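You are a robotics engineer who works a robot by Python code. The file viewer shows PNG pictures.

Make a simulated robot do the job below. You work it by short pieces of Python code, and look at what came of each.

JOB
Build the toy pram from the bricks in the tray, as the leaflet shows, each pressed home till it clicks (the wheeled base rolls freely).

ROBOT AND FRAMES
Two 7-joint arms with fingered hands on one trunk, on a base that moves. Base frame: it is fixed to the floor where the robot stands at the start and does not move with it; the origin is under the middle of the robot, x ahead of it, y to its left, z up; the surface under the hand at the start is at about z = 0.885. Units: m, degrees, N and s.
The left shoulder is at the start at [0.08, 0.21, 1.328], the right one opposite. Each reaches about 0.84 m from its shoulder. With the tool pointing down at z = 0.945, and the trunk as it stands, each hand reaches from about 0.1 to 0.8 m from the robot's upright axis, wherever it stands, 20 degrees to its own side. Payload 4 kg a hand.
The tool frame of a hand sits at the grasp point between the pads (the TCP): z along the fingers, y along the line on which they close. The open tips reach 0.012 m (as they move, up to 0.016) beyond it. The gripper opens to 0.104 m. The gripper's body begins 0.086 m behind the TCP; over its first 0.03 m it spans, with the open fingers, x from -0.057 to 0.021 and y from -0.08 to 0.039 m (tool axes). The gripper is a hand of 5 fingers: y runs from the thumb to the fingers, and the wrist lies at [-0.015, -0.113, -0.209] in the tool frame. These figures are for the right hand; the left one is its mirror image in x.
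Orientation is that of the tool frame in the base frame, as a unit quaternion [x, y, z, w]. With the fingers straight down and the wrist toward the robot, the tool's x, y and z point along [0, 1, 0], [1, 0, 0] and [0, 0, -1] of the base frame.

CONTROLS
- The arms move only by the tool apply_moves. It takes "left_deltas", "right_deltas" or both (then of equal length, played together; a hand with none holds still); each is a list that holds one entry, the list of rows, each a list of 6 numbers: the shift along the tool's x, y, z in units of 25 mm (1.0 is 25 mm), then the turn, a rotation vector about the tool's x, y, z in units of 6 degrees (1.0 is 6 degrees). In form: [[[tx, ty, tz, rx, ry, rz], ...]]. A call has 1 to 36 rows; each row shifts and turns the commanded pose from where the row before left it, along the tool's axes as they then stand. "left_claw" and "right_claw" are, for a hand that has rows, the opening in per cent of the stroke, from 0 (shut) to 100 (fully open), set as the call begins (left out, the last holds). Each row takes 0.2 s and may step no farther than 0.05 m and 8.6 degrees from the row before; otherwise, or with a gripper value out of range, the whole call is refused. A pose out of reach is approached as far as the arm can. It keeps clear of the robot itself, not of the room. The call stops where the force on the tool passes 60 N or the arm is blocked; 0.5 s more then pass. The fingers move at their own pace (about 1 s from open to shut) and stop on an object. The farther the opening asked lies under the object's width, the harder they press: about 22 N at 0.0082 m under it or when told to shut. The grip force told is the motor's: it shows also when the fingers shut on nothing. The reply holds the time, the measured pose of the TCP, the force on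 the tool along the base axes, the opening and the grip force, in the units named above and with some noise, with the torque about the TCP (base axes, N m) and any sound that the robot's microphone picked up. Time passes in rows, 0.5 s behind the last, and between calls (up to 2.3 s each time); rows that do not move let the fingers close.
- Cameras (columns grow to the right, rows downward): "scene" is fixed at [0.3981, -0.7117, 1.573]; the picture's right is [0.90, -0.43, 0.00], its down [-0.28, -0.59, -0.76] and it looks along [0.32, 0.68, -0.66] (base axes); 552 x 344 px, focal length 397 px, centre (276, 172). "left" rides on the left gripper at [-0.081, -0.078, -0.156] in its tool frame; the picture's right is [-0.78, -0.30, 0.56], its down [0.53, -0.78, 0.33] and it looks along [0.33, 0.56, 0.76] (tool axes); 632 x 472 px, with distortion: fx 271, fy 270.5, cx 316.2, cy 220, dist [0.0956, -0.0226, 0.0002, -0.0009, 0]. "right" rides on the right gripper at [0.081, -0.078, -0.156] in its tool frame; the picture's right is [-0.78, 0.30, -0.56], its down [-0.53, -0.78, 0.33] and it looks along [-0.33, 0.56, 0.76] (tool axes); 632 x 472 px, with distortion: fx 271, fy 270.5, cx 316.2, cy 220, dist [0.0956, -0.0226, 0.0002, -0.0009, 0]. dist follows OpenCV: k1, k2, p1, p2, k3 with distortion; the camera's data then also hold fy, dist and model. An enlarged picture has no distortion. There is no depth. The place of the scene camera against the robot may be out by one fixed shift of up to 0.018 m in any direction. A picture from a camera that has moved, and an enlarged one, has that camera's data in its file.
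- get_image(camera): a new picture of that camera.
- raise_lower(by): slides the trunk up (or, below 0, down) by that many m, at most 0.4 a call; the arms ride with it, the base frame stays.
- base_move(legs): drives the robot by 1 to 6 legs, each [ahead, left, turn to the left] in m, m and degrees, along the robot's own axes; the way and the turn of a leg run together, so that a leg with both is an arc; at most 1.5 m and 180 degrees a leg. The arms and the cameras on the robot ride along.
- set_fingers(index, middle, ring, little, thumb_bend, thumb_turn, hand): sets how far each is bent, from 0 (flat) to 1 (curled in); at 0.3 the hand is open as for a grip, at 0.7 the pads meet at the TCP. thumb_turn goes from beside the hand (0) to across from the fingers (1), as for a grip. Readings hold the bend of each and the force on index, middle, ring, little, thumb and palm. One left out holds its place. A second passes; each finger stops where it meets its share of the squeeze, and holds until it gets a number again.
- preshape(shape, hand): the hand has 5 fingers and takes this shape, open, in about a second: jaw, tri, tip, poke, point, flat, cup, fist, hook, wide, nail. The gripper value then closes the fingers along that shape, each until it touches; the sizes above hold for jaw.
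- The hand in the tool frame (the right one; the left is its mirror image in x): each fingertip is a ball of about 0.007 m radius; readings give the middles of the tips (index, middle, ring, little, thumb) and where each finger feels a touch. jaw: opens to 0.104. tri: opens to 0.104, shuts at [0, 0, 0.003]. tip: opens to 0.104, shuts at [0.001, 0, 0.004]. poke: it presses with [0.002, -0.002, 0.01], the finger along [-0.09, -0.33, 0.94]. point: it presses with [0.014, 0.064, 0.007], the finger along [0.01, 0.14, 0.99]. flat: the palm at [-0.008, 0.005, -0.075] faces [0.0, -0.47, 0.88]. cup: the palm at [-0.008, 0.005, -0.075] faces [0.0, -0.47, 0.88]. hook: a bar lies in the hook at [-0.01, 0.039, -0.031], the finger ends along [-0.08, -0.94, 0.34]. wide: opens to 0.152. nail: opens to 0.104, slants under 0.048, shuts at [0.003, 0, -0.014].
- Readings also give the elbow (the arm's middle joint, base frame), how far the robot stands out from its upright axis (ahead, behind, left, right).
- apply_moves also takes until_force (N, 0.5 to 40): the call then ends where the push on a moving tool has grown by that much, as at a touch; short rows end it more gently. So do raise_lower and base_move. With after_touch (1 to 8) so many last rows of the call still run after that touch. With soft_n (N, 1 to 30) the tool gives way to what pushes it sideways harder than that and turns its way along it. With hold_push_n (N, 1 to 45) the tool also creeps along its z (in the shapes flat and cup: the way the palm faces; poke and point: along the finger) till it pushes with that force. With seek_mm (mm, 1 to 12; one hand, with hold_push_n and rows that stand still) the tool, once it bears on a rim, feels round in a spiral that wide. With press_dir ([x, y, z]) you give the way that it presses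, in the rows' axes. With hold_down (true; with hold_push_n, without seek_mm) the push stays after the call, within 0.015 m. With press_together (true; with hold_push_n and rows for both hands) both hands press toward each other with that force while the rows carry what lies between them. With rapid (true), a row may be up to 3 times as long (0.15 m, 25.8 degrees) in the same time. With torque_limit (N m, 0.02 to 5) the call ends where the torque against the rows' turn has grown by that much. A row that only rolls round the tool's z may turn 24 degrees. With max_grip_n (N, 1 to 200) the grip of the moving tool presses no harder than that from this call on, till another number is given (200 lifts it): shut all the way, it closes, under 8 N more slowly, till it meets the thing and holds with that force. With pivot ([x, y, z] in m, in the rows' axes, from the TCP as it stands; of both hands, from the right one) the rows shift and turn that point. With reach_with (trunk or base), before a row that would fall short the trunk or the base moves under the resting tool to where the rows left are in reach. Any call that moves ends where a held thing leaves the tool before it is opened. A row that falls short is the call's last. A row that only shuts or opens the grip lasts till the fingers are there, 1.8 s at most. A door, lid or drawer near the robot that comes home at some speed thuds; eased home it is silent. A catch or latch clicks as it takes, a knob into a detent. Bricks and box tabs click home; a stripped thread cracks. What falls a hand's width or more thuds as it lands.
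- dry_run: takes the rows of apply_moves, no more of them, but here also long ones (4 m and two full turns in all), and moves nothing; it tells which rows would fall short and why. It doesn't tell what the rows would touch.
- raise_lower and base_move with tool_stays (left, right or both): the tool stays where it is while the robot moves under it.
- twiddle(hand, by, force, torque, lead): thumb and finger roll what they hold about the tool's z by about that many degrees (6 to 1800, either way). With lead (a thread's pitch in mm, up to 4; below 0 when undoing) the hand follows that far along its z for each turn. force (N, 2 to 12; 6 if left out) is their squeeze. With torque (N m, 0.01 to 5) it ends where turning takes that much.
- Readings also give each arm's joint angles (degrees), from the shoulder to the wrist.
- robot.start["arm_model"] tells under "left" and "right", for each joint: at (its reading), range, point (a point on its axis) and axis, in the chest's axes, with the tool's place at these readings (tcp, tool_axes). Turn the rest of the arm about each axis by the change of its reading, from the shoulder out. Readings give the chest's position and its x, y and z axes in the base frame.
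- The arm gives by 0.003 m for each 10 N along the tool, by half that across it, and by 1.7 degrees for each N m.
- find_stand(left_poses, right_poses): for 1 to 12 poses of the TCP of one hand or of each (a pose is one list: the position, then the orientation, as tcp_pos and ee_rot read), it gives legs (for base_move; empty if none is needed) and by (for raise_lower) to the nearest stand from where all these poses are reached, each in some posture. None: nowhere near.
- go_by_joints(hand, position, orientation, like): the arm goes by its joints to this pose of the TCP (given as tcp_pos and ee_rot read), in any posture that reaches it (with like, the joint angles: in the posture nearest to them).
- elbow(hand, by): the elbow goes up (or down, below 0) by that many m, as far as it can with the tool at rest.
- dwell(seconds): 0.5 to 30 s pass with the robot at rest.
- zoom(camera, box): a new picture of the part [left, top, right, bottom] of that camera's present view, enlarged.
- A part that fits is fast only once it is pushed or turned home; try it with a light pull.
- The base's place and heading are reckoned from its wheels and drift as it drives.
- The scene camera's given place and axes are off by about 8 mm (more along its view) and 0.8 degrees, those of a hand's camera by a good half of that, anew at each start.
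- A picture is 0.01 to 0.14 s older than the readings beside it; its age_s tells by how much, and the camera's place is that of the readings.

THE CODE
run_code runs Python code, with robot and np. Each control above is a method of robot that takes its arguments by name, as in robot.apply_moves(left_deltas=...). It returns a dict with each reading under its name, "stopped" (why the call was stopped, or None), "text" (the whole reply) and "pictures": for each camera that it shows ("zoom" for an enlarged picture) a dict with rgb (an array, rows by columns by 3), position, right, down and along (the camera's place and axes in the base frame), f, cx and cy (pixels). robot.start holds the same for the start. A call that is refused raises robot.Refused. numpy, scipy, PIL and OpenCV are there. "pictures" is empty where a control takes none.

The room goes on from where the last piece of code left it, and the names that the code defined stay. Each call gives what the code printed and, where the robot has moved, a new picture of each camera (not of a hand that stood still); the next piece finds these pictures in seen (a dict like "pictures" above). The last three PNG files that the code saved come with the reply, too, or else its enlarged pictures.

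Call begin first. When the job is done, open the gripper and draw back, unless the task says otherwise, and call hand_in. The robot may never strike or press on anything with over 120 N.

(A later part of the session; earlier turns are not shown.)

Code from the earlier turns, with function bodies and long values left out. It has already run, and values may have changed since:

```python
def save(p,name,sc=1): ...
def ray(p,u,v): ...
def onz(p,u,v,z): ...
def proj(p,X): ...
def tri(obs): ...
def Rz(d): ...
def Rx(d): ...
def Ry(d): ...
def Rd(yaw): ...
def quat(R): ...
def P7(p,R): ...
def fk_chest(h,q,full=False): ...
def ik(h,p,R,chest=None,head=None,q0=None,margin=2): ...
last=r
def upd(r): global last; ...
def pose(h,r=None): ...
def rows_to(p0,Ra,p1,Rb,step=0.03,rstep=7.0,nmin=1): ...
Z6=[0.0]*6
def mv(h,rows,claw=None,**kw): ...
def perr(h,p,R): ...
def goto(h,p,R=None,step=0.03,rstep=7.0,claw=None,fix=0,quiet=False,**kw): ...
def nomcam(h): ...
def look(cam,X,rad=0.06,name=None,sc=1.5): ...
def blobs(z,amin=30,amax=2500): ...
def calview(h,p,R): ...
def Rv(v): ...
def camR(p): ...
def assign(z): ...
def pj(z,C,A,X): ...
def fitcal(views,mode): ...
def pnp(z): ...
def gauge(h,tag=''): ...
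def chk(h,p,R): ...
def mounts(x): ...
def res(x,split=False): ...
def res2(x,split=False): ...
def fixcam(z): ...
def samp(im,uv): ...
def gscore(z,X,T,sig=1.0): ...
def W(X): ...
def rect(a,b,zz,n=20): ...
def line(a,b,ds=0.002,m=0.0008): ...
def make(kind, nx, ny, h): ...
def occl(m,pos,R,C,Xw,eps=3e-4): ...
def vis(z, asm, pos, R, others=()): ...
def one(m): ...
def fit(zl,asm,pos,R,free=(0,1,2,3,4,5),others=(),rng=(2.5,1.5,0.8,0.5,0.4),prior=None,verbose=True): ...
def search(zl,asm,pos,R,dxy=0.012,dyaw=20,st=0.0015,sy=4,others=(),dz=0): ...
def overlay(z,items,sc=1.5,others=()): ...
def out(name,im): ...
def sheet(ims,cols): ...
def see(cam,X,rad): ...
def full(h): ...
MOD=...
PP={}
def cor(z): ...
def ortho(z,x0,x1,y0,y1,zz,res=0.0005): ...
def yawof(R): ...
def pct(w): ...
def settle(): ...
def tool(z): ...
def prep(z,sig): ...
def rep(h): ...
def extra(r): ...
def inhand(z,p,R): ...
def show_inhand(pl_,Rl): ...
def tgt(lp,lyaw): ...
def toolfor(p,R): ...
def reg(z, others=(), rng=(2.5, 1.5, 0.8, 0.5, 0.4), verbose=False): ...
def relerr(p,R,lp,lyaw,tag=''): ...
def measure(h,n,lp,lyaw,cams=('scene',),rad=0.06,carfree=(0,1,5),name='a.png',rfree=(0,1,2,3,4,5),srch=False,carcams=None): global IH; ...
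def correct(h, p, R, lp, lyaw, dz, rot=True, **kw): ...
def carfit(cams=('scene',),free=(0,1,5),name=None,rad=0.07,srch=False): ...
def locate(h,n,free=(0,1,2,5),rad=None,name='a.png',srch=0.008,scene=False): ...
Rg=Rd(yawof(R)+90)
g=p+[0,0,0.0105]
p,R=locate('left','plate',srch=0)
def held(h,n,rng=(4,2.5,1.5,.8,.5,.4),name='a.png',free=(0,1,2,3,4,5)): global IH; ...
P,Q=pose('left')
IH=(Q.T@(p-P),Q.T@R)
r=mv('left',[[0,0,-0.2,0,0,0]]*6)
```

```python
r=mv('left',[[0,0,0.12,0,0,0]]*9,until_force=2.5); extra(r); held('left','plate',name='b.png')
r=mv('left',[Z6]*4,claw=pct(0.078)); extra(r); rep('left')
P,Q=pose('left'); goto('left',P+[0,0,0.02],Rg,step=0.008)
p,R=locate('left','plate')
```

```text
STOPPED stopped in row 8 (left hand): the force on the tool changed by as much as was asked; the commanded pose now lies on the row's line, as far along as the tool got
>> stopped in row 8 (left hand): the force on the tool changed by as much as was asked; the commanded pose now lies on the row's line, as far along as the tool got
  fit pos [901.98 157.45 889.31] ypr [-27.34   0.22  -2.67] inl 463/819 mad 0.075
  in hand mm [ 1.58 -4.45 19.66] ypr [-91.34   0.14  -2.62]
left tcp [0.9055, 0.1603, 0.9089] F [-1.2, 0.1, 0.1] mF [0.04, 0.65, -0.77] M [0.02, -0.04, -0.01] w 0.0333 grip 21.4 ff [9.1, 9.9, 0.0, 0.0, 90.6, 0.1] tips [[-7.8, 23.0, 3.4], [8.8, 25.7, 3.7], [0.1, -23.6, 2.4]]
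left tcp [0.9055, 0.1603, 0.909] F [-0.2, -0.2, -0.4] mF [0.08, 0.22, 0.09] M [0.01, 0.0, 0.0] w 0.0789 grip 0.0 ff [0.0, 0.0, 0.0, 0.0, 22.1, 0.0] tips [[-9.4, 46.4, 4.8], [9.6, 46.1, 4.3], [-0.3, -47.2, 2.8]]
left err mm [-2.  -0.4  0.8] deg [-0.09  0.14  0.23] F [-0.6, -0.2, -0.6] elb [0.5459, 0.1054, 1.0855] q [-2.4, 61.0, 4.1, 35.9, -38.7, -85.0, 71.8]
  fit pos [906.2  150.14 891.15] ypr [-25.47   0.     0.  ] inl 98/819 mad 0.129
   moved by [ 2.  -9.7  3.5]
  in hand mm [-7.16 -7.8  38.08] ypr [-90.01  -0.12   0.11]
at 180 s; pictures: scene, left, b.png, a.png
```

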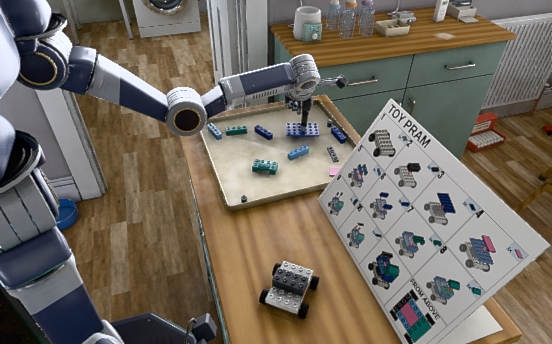

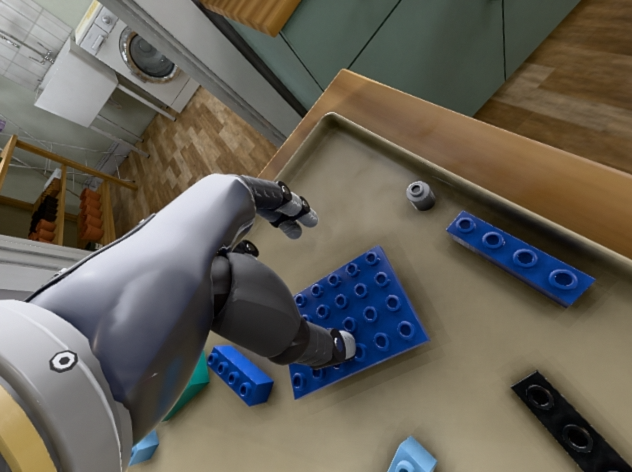

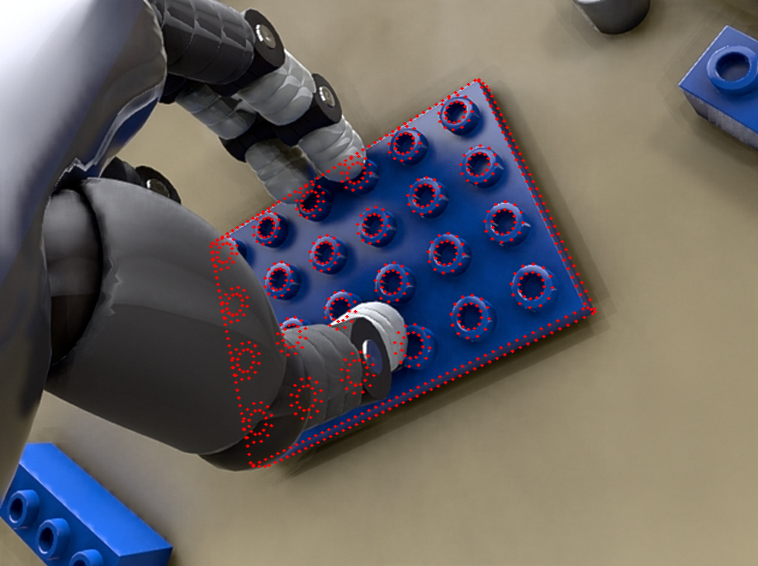

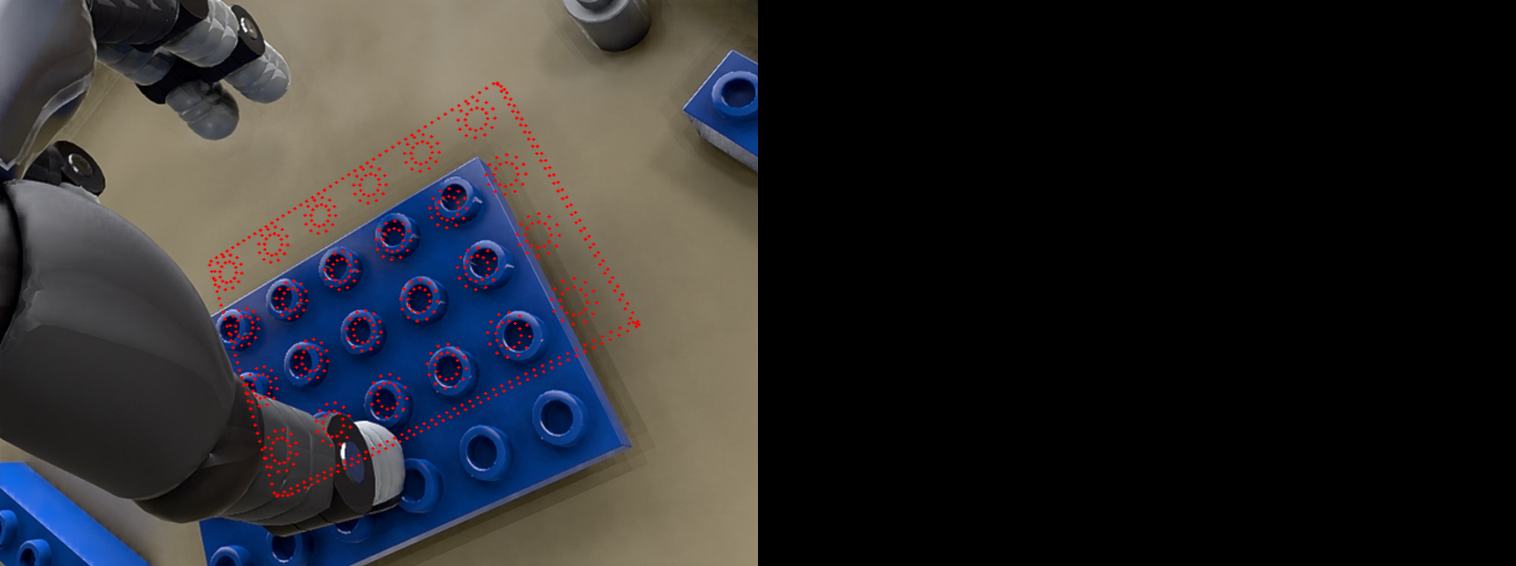

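```python
settle(); rep('left'); print(last['left_fingertips'],[k for k in last if 'touch' in k]); print(last['text'])
IH=(np.array([0.0015,-0.028,0.0197]),IH[1]); P,Q=pose('left')
z=see('left',P+Q@IH[0],0.065); P,Q=tool(z)
p,R=search([z],one(MOD['plate']),P+Q@IH[0],Q@IH[1],dxy=0.006,dyaw=4,sy=2,dz=0.003)
IH=inhand(z,p,R); p,R=held('left','plate')
tip=P+Q@np.array(last['left_fingertips'][4])
look('scene',tip,0.03,'b.png',2); look('left',tip,0.02,'c.png',1.3)
```

```text
left tcp [0.9035, 0.1599, 0.9294] F [-0.2, 0.0, -0.2] mF [0.08, 0.08, -0.48] M [0.0, 0.0, 0.01] w 0.08 grip 0.0 ff [0.0, 0.1, 0.0, 0.1, 21.6, 0.1] tips [[-9.4, 46.4, 4.8], [9.6, 46.1, 4.3], [-0.7, -47.1, 3.2]]
[[-0.0094, 0.0464, 0.0048], [0.0096, 0.0461, 0.0043], [0.0246, -0.0072, -0.0546], [0.0365, -0.008, -0.0619], [-0.0007, -0.0471, 0.0032]] ['left_touch']
clock: 180.7
left_tcp_pos: [0.9035, 0.1599, 0.9294]
left_ee_rot: [0.22, 0.975, -0.001, -0.001]
left_ft_force: [-0.2, 0.0, -0.2]
left_mean force: [0.08, 0.08, -0.48]
left_moment: [0.0, 0.0, 0.01]
left_width: 0.08
left_grasp_force: 0.0
left_shape: tri
left_bend: [0.4, 0.4, 0.95, 0.96, 0.39, 0.98]
left_finger forces: [0.0, 0.1, 0.0, 0.1, 21.6, 0.1]
left_fingertips: [[-0.0094, 0.0464, 0.0048], [0.0096, 0.0461, 0.0043], [0.0246, -0.0072, -0.0546], [0.0365, -0.008, -0.0619], [-0.0007, -0.0471, 0.0032]]
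left_touch: [-, -, -, -, [0.0013, -0.0533, 0.0089]]
left_joint angles: [-2.4, 61.0, 4.1, 35.8, -38.7, -85.0, 71.8]
left_elbow: [0.5459, 0.1054, 1.0855]
right_tcp_pos: [0.4295, -0.5793, 0.9695]
right_ee_rot: [0.906, 0.424, -0.002, -0.001]
right_ft_force: [1.1, -0.6, -0.6]
right_mean force: [-0.05, -0.06, 0.11]
right_moment: [-0.02, 0.04, 0.0]
right_width: 0.1036
right_grasp_force: 0.2
right_shape: jaw
right_bend: [0.3, 0.3, 0.3, 0.3, 0.3, 0.97]
right_finger forces: [0.0, 0.1, 0.0, 0.0, 0.1, 0.1]
right_fingertips: [[0.0055, 0.0578, 0.0033], [-0.0115, 0.0587, 0.0042], [-0.0282, 0.0592, 0.0006], [-0.0435, 0.0572, -0.0185], [0.0002, -0.0591, 0.0023]]
right_joint angles: [65.8, 17.2, -3.9, 117.5, 18.7, -100.8, -20.6]
right_elbow: [0.2574, -0.3305, 0.9557]
trunk travel left (down, up): [-0.623, 0.217]
robot x, y, heading: [0.1902, -0.0466, -7.7]
stands out: [0.715, 0.27, 0.377, 0.573]
chest position: [0.1931, -0.0471, 1.2476]
chest axes: [[0.9905, -0.1372, -0.0026], [0.1372, 0.9905, 0.0006], [0.0024, -0.0009, 1.0]]
  fit pos [889.37 134.92 911.61] ypr [-25.25  -0.06   0.07] inl 424/819 mad 0.113
  in hand mm [  1.48 -28.79  17.59] ypr [-89.79  -0.19   0.18]
left tcp [0.9035, 0.1599, 0.9294] F [-0.3, -0.8, -1.1] mF [0.15, 0.33, 0.06] M [-0.02, -0.01, -0.02] w 0.0751 grip 0.0 ff [0.1, 0.1, 0.1, 0.1, 21.5, 0.1] tips [[-9.4, 46.4, 4.8], [9.6, 46.1, 4.3], [-0.7, -47.1, 3.2]]
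at 181 s; pictures: scene, left, a.png, b.png, c.png
```

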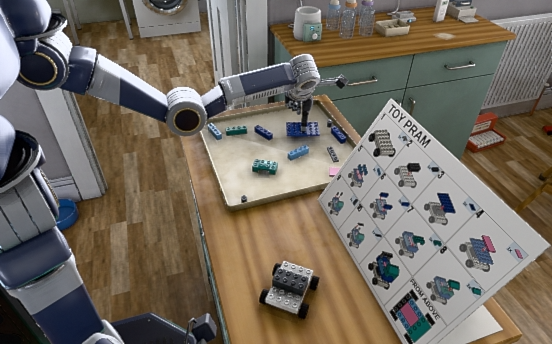

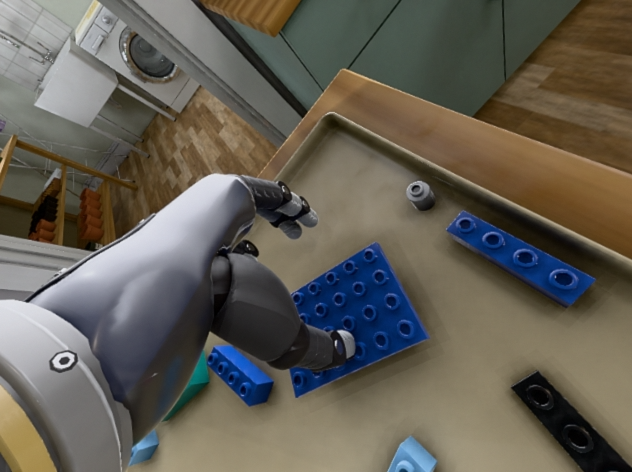

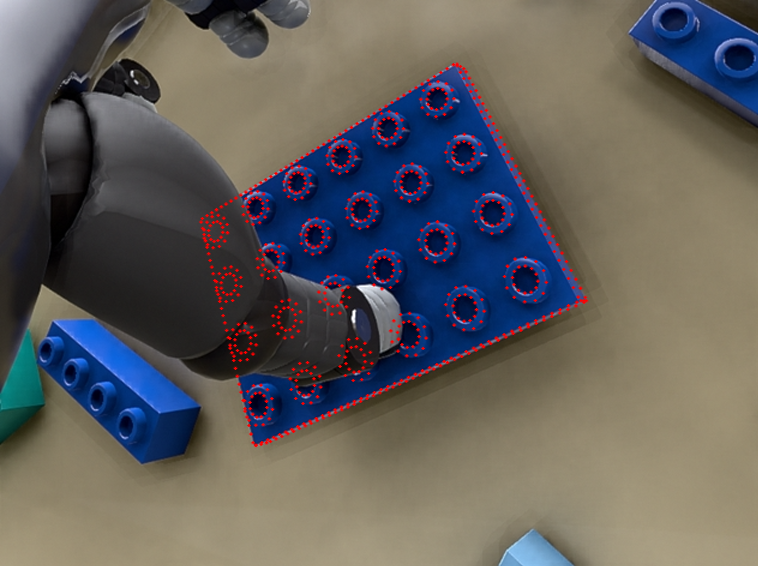

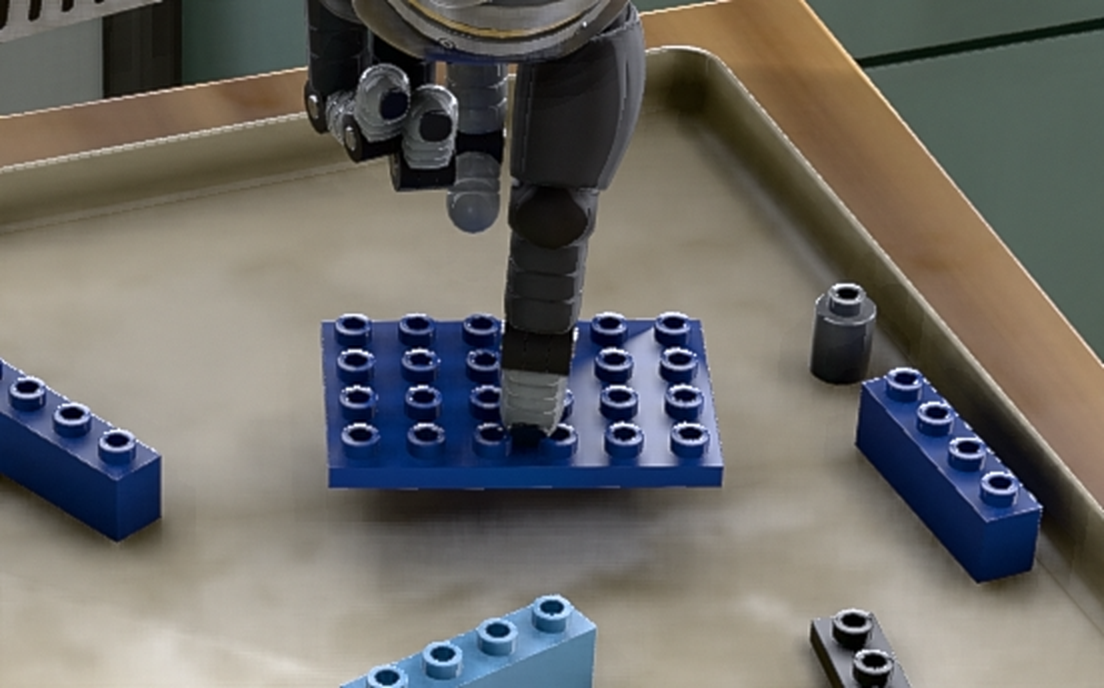

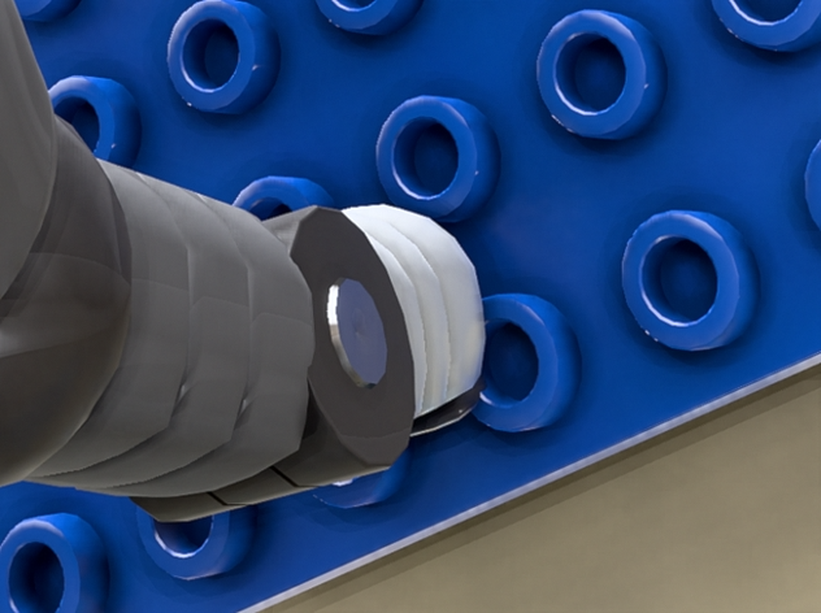

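```python
r=mv('left',[[0,0,0.12,0,0,0]]*10,until_force=2.5); rep('left')
pv=[0.001,-0.053,0.009]
for k in range(4):
    r=mv('left',[[0,0,0,0,0.33,0]]*2+[Z6],pivot=pv); extra(r); rep('left')
    if last['left_finger forces'][4]<2: break
tip=pose('left')[0]+pose('left')[1]@np.array(last['left_fingertips'][4])
look('scene',tip,0.03,'b.png',2)
```

```text
STOPPED stopped in row 10 (left hand): the force on the tool changed by as much as was asked; the commanded pose now lies on the row's line, as far along as the tool got
left tcp [0.9051, 0.1614, 0.9072] F [-0.3, 0.1, -0.2] mF [0.15, 0.33, 0.06] M [0.01, -0.03, 0.01] w 0.0763 grip 0.0 ff [0.1, 0.0, 0.0, 0.1, 22.1, 0.1] tips [[-9.4, 46.4, 4.8], [9.6, 46.1, 4.3], [-0.7, -47.1, 3.2]]
left tcp [0.9053, 0.161, 0.9072] F [0.2, 0.2, 1.1] mF [0.15, 0.33, 0.06] M [-0.05, 0.03, 0.0] w 0.0763 grip 0.0 ff [0.0, 0.0, 0.0, 0.0, 9.5, 0.0] tips [[-9.4, 46.4, 4.8], [9.6, 46.1, 4.3], [-0.7, -47.1, 3.2]]
left tcp [0.9065, 0.1592, 0.9053] F [-0.5, 0.3, 2.4] mF [0.15, 0.33, 0.06] M [-0.12, 0.02, -0.03] w 0.0784 grip 0.1 ff [0.0, 0.1, 0.0, 0.0, 11.5, 0.1] tips [[-9.4, 46.4, 4.8], [9.6, 46.1, 4.3], [-0.7, -47.1, 3.2]]
left tcp [0.9065, 0.1594, 0.9052] F [0.1, -0.2, 1.8] mF [0.15, 0.33, 0.06] M [-0.14, 0.06, -0.01] w 0.0783 grip 0.0 ff [0.1, 0.1, 0.0, 0.1, 8.9, 0.0] tips [[-9.4, 46.4, 4.8], [9.6, 46.1, 4.3], [-0.7, -47.1, 3.2]]
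left tcp [0.9029, 0.1601, 0.9058] F [-0.1, -0.4, 1.1] mF [0.15, 0.33, 0.06] M [-0.06, -0.02, 0.0] w 0.078 grip 0.1 ff [0.0, 0.1, 0.0, 0.1, 1.0, 0.0] tips [[-9.4, 46.4, 4.8], [9.6, 46.1, 4.3], [0.8, -47.1, 3.7]]
at 188 s; pictures: scene, left, b.png
```

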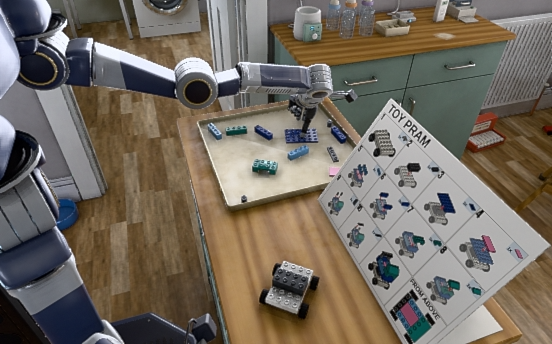

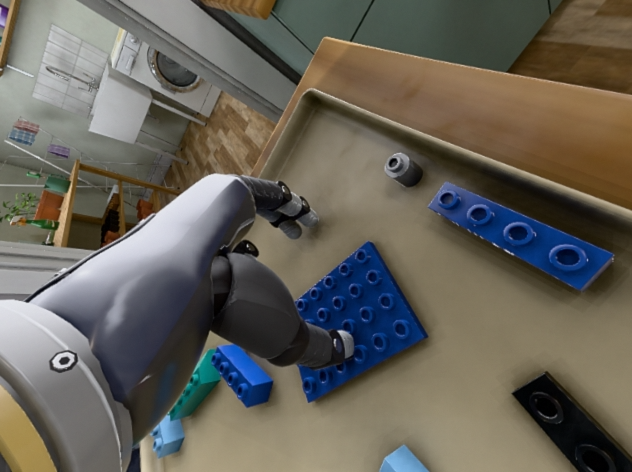

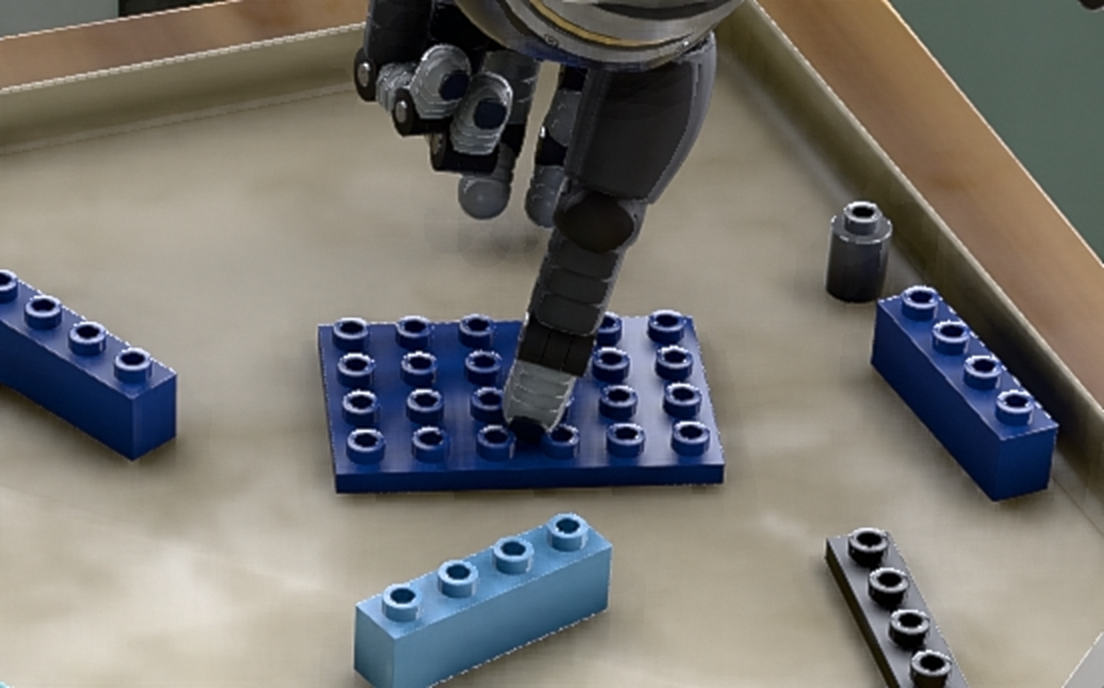

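```python
P,Q=pose('left'); goto('left',P+[0,0,0.008],Q,step=0.002); rep('left')
if last['left_finger forces'][4]<1:
    goto('left',P+[0,0,0.03],Q,step=0.01); goto('left',[0.89,0.135,0.94],Rg)
    PP['plate']=(np.array([0.890,0.135,0.888]),PP['plate'][1]); p,R=locate('left','plate')
```

```text
left err mm [-1.1  0.2  0.6] deg [ 0.09 -0.14 -0.01] F [-0.3, 0.3, -0.4] elb [0.5773, 0.0986, 1.1435] q [-2.4, 73.6, 2.1, 8.8, -40.7, -82.5, 75.7]
left tcp [0.9018, 0.1603, 0.9144] F [-0.3, 0.3, -0.4] mF [0.15, 0.33, 0.06] M [0.0, -0.02, -0.01] w 0.0782 grip 0.0 ff [0.0, 0.1, 0.1, 0.0, 0.1, 0.0] tips [[-9.4, 46.4, 4.8], [9.6, 46.1, 4.3], [-0.2, -47.2, 3.1]]
left err mm [1.4 0.9 0.1] deg [ 0.09 -0.14 -0.01] F [-1.4, -0.3, 0.2] elb [0.5746, 0.0988, 1.1418] q [-2.5, 73.5, 2.1, 13.1, -40.4, -85.7, 73.1]
left err mm [-0.7 -1.6  1.3] deg [0.25 0.06 0.34] F [-0.1, 0.7, 0.6] elb [0.5392, 0.0949, 1.0748] q [-5.5, 59.0, 3.3, 41.6, -38.8, -89.9, 72.1]
  fit pos [886.   134.42 888.83] ypr [-22.69   0.     0.  ] inl 602/819 mad 0.087
   moved by [-4.  -0.6  0.8]
  in hand mm [ 2.4  -0.89 52.47] ypr [-87.14  -0.19  -0.18]
at 192 s; pictures: scene, left, a.png
```

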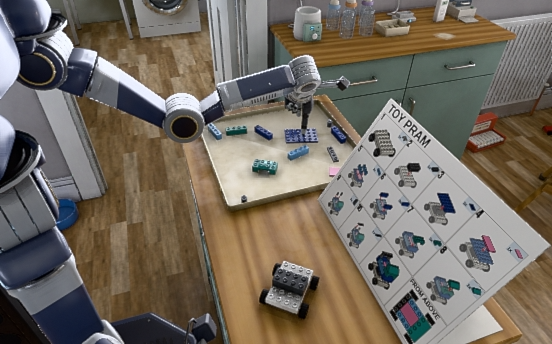

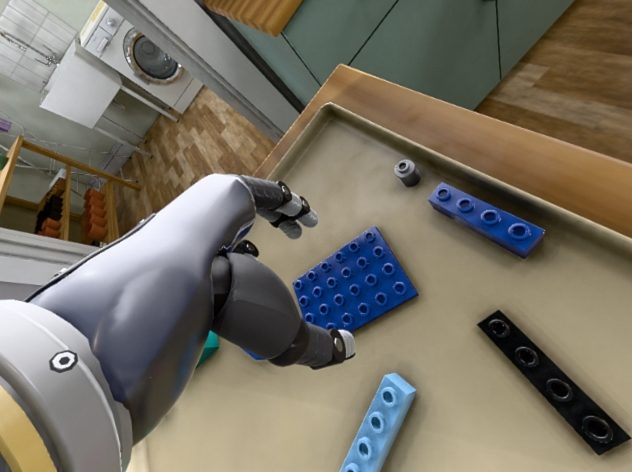

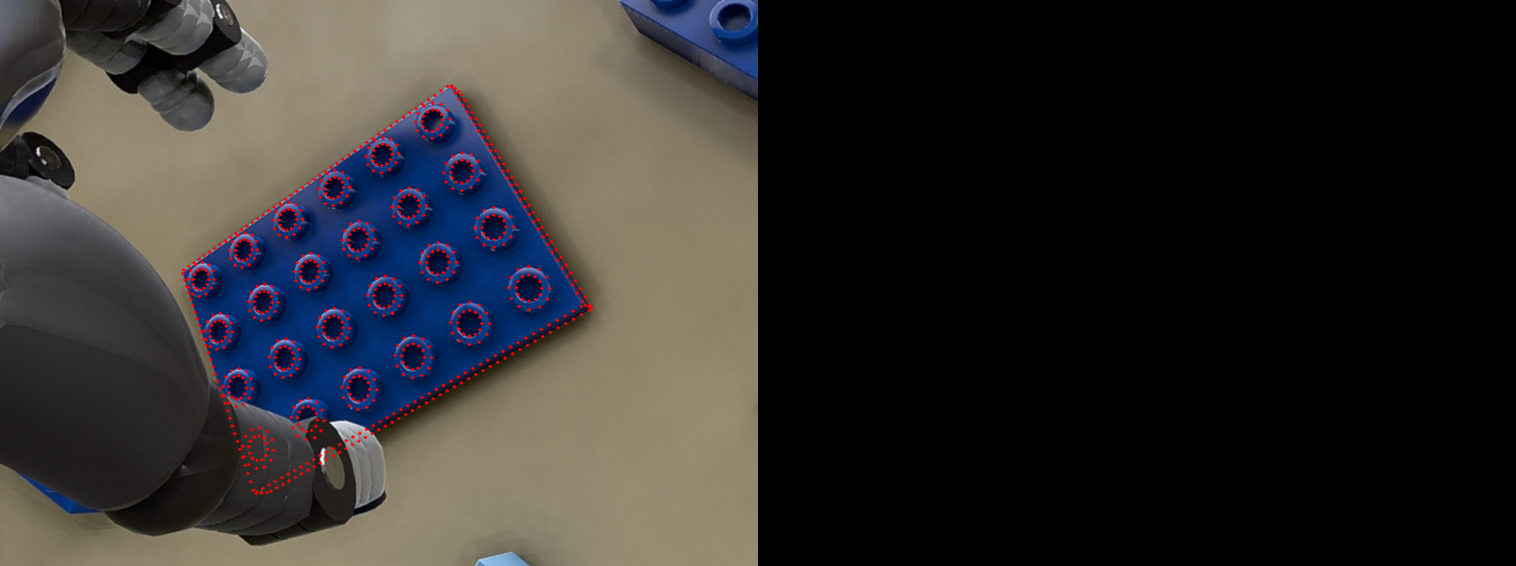

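```python
Rg=Rd(yawof(R)+90)@Rx(-0.8); g=p+[0,0,0.0115]
goto('left',g+[0,0,0.008],Rg,step=0.012,claw=pct(0.073))
r=mv('left',[[0,0,0.05,0,0,0]]*10,until_force=2.5); settle(); rep('left')
r=mv('left',[[0,0,0.04,0,0,0],Z6,Z6]); rep('left')
r=mv('left',[Z6]*8,claw=0,max_grip_n=5); extra(r); rep('left'); print(last['left_touch'])
P,Q=pose('left'); IH=(Q.T@(p-P),Q.T@R); held('left','plate',name='b.png')
```

```text
left err mm [ 1.5  0.6 -1.7] deg [ 0.   -0.07 -0.16] F [0.6, 0.0, 0.1] elb [0.5315, 0.0957, 1.0697] q [-5.6, 57.5, 3.2, 37.7, -39.7, -87.0, 78.0]
STOPPED stopped in row 8 (left hand): the force on the tool changed by as much as was asked; the commanded pose now lies on the row's line, as far along as the tool got
left tcp [0.8864, 0.1355, 0.9013] F [-0.4, 0.2, 0.9] mF [0.22, -0.17, 0.19] M [0.03, 0.02, 0.05] w 0.0701 grip 0.0 ff [0.0, 0.6, 0.1, 0.1, 0.0, 0.1] tips [[-8.9, 43.9, 4.6], [9.4, 42.9, 3.7], [0.7, -45.4, 1.8]]
left tcp [0.8869, 0.1356, 0.9003] F [-0.3, 0.8, 2.6] mF [-0.17, 0.45, 1.71] M [-0.05, 0.04, 0.0] w 0.0749 grip 0.1 ff [0.0, 0.2, 0.0, 0.0, 1.7, 0.1] tips [[-8.9, 43.9, 4.6], [9.2, 44.0, 4.3], [0.5, -44.3, 3.3]]
left tcp [0.8853, 0.134, 0.9] F [-0.4, 0.7, 2.9] mF [-0.13, -0.18, 2.56] M [0.0, 0.0, -0.01] w 0.0578 grip 5.3 ff [2.5, 1.8, 0.0, 0.0, 4.8, 0.1] tips [[-8.1, 31.9, 4.0], [8.8, 33.1, 3.9], [-0.7, -41.1, 3.1]]
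[[-0.0078, 0.0287, 0.0057], [0.0084, 0.0282, 0.0056], None, None, [-0.0001, -0.0362, 0.0054]]
  fit pos [884.79 133.94 889.44] ypr [-21.25   2.89 -12.05] inl 151/797 mad 0.104
  in hand mm [ 0.88 -1.28 11.23] ypr [-88.3    3.04 -12.83]
left tcp [0.8853, 0.134, 0.9] F [-0.3, -1.0, 3.8] mF [0.13, -0.19, 2.65] M [-0.05, -0.03, 0.01] w 0.0578 grip 4.9 ff [2.5, 1.8, 0.0, 0.0, 4.7, 0.1] tips [[-8.1, 31.9, 4.0], [8.8, 33.1, 3.9], [-0.7, -41.1, 3.1]]
at 200 s; pictures: scene, left, b.png
```

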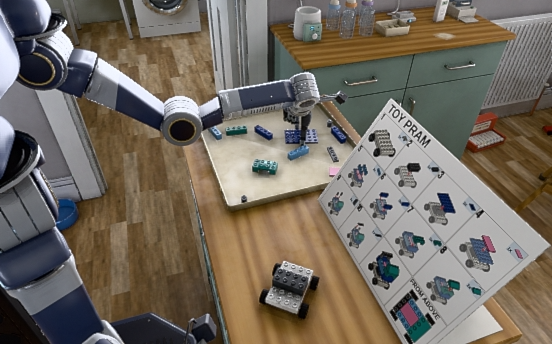

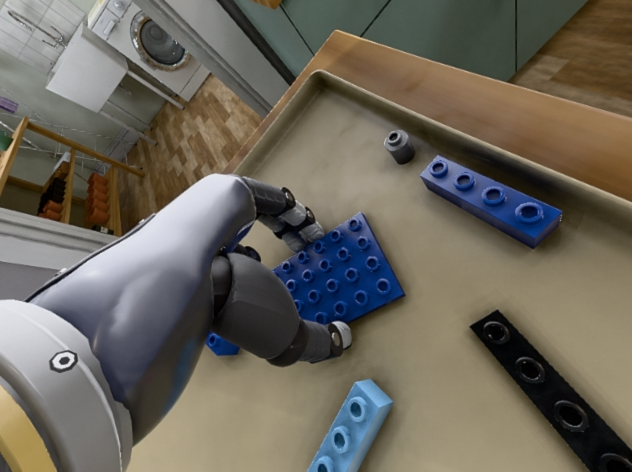

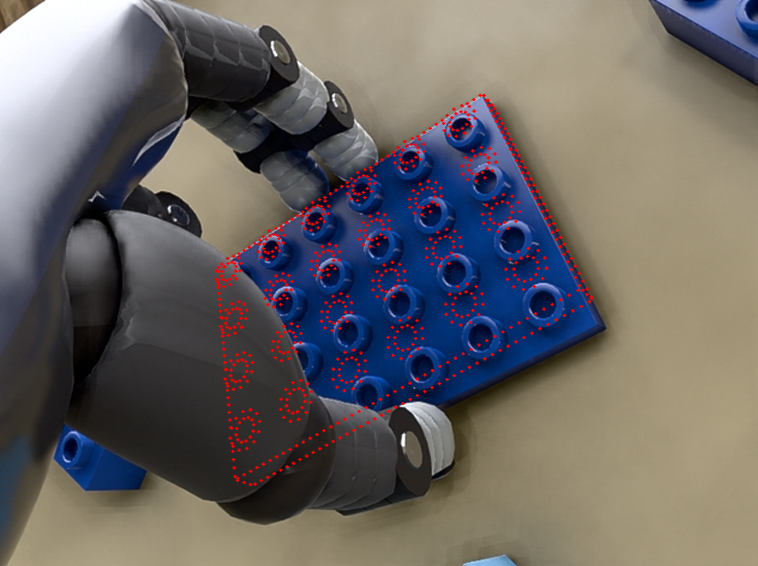

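```python
IH=(np.array([0,-0.0042,0.012]),Q.T@R); held('left','plate',name='b.png')
r=mv('left',[[0,0,-0.1,0,0,0]]*4); extra(r); held('left','plate'); print(last['left_touch'])
upd(robot.dwell(seconds=3)); held('left','plate'); print(last['left_touch'])
```

```text
fit pos [883.91 131.53 887.7 ] ypr [-23.41   0.25   0.3 ] inl 489/819 mad 0.078
  in hand mm [ 0.75 -3.86 12.94] ypr [-90.42   0.37  -0.48]
left tcp [0.8853, 0.134, 0.9] F [-0.3, -0.5, 2.6] mF [-0.13, -0.58, 2.88] M [0.01, 0.02, -0.01] w 0.0578 grip 4.7 ff [2.4, 1.8, 0.0, 0.1, 4.7, 0.0] tips [[-8.1, 31.9, 4.0], [8.8, 33.1, 3.9], [-0.7, -41.1, 3.1]]
  fit pos [883.99 130.9  895.44] ypr [-22.26   3.81  -2.19] inl 174/819 mad 0.159
  in hand mm [ 0.31 -4.4  14.65] ypr [-89.38   3.89  -3.04]
left tcp [0.8859, 0.1337, 0.9095] F [-0.5, 0.5, 0.3] mF [-0.23, -0.15, 1.27] M [-0.02, 0.01, 0.0] w 0.0325 grip 3.9 ff [0.0, 0.0, 0.1, 0.1, 0.9, 0.1] tips [[-9.6, 18.2, 3.1], [9.4, 18.9, 3.5], [0.1, -24.3, 2.6]]
[None, None, None, None, [0.0023, -0.0264, 0.011]]
  fit pos [885.74 133.32 895.35] ypr [-23.69   2.33  -1.58] inl 203/819 mad 0.117
  in hand mm [-0.26 -2.56 15.88] ypr [-90.73   2.32  -2.41]
left tcp [0.8869, 0.1353, 0.9114] F [0.3, 0.7, 3.0] mF [0.44, 0.63, 2.49] M [0.08, -0.01, 0.0] w 0.0233 grip 5.1 ff [0.1, 2.5, 0.0, 0.0, 2.3, 0.0] tips [[-9.0, 12.5, 2.7], [9.6, 16.4, 4.0], [-0.3, -22.2, 3.3]]
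[None, [0.008, 0.0147, 0.0123], None, None, [0.0014, -0.0245, 0.011]]
at 206 s; pictures: scene, left, b.png, a.png
```

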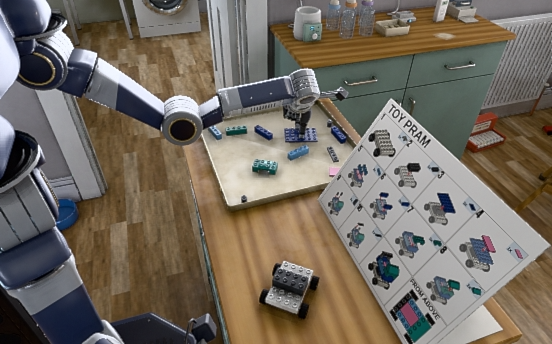

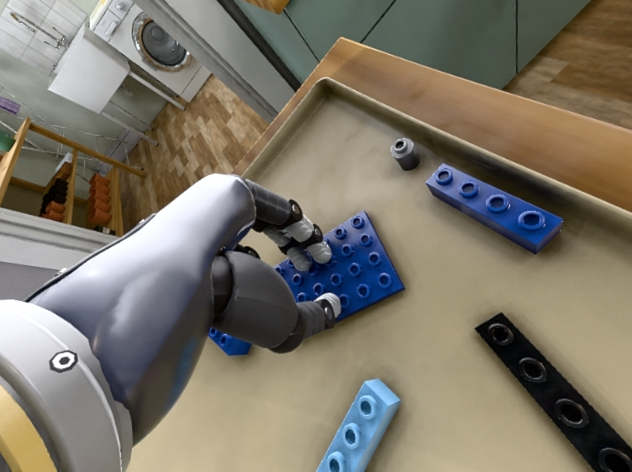

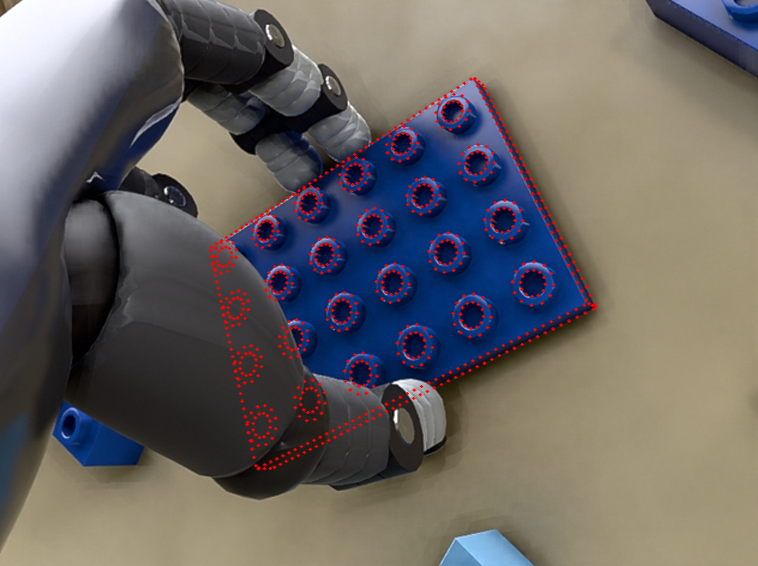

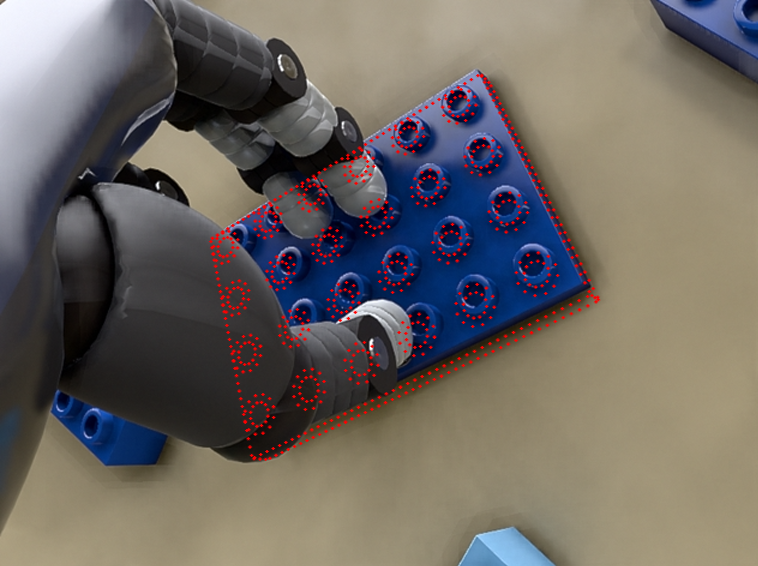

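```python
r=mv('left',[[0,0,-0.15,0,0,0]]*4,claw=pct(0.026)); rep('left')
Rg=Rd(67); goto('left',[0.885,0.134,0.95],Rg,claw=pct(0.07)); p,R=locate('left','plate',name=None)
goto('left',[0.72,0.14,0.95],Rd(0))
def tips(h):
    P,Q=pose(h); T=np.array(last[h+'_fingertips']); t=last.get(h+'_touch') or [None]*5
    print('   z',last[h+'_tcp_pos'][2],'F',last[h+'_ft_force'][2],'w',last[h+'_width'],[(i,(T[i]*1000).round(1).tolist(),None if t[i] is None else ((np.array(t[i])-T[i])*1000).round(1).tolist(),last[h+'_finger forces'][i]) for i in (0,1,4)])
def upd(r):
    global last
    if 'left_tcp_pos' in r or 'right_tcp_pos' in r:
        last={**{k:v for k,v in last.items() if 'touch' not in k and 'mean' not in k},**{k:v for k,v in r.items() if k!='pictures'}}
    return r
z=see('left',[0.72,0.14,0.89],0.09); save(z,'c.png')
goto('left',[0.72,0.14,0.908],Rd(0)@Rx(-0.8),step=0.015,until_force=3)
mv('left',[[0,0,0.05,0,0,0]]*10,until_force=2.5)
for F in [3,8,15]:
    mv('left',[Z6]*7,hold_push_n=F); tips('left')
mv('left',[[0,0,-0.2,0,0,0]]*5)
upd(robot.preshape(shape='nail',hand='left'))
ims=[]
for w in [0.068,0.062,0.04]:
    mv('left',[Z6]*2,claw=pct(w)); mv('left',[[0,0,0.08,0,0,0]]*20,until_force=2.5); mv('left',[Z6]*6,hold_push_n=4); tips('left')
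    P,Q=pose('left'); ims.append(see('scene',P,0.05)['rgb']); ims.append(see('left',P,0.05)['rgb'])
    goto('left',[0.72,0.14,0.915],Rd(0),quiet=True)
out('a.png',sheet(ims,2))
```

```text
left tcp [0.8846, 0.1357, 0.9233] F [0.4, 0.5, -0.6] mF [0.44, 0.63, 2.49] M [0.05, 0.01, 0.01] w 0.0242 grip 0.0 ff [0.0, 0.0, 0.1, 0.0, 0.0, 0.0] tips [[-8.4, 19.2, 4.3], [8.9, 20.4, 4.0], [-0.3, -20.6, 2.8]]
left err mm [ 1.5 -1.   1.6] deg [-0.07  0.25  0.16] F [0.1, 0.1, 0.1] elb [0.5411, 0.0909, 1.083] q [-5.6, 60.3, 3.5, 41.6, -39.0, -92.5, 73.6]
  fit pos [887.33 139.13 888.01] ypr [-23.86   0.     0.  ] inl 615/819 mad 0.086
   moved by [ 1.3  4.7 -0.8]
  in hand mm [ 1.23  6.32 63.33] ypr [-90.96  -0.15   0.15]
left err mm [ 0.4  0.2 -1.2] deg [-0.08 -0.41  0.16] F [0.2, 0.1, 0.0] elb [0.3787, 0.1492, 0.9593] q [5.7, 19.6, 4.0, 108.4, 0.0, -90.5, -1.9]
left err mm [-1.4  1.1  1. ] deg [-0.08  0.39  0.16] F [0.5, -0.7, 0.9] elb [0.3525, 0.1502, 0.9503] q [5.4, 14.1, 4.0, 105.6, 0.2, -82.2, -1.7]
STOPPED stopped in row 10 (left hand): the force on the tool changed by as much as was asked; the commanded pose now lies on the row's line, as far along as the tool got
   z 0.9012 F 3.3 w 0.0682 [(0, [-9.1, 39.8, 4.0], None, 0.0), (1, [8.6, 39.4, 4.6], [3.4, 1.3, 7.1], 1.6), (4, [0.0, -41.0, 3.3], [-4.2, -4.3, 8.8], 2.2)]
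   z 0.8996 F 6.6 w 0.0711 [(0, [-9.0, 41.7, 3.8], None, 0.0), (1, [8.3, 42.5, 3.4], [3.7, 0.5, 8.8], 2.4), (4, [0.3, -43.9, 3.0], [-4.0, -4.7, 8.3], 4.4)]
   z 0.9012 F 17.2 w 0.0724 [(0, [-9.0, 41.7, 3.8], None, 0.0), (1, [8.4, 43.2, 3.4], [2.7, -0.8, 8.4], 3.7), (4, [0.3, -43.9, 3.0], [-3.9, -5.1, 7.9], 12.3)]
STOPPED stopped in row 11 (left hand): the force on the tool changed by as much as was asked; the commanded pose now lies on the row's line, as far along as the tool got
   z 0.8975 F 4.0 w 0.0663 [(0, [-0.3, 39.2, 1.0], [-3.4, 4.0, 8.0], 3.6), (1, [9.1, -3.8, -46.7], None, 0.1), (4, [0.5, -39.2, -2.2], [4.7, -0.2, 10.3], 0.3)]
STOPPED stopped in row 11 (left hand): the force on the tool changed by as much as was asked; the commanded pose now lies on the row's line, as far along as the tool got
   z 0.8951 F 3.7 w 0.0641 [(0, [-0.3, 32.4, -1.9], [-3.0, -0.2, 9.0], 2.2), (1, [9.4, -2.7, -56.7], None, 0.0), (4, [-0.3, -34.5, -2.7], [4.2, 1.8, 8.7], 1.4)]
STOPPED stopped in row 1 (left hand): the held thing left the tool; the commanded pose is now the measured one
STOPPED stopped in row 17 (left hand): the force on the tool changed by as much as was asked; the commanded pose now lies on the row's line, as far along as the tool got
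   z 0.8827 F 4.3 w 0.0399 [(0, [-0.3, 27.4, -14.4], [-5.0, -4.7, 8.6], 4.3), (1, [8.6, -4.1, -47.1], None, 0.0), (4, [-2.0, -27.8, -15.8], None, 0.0)]
at 244 s; pictures: scene, left, c.png, a.png
```

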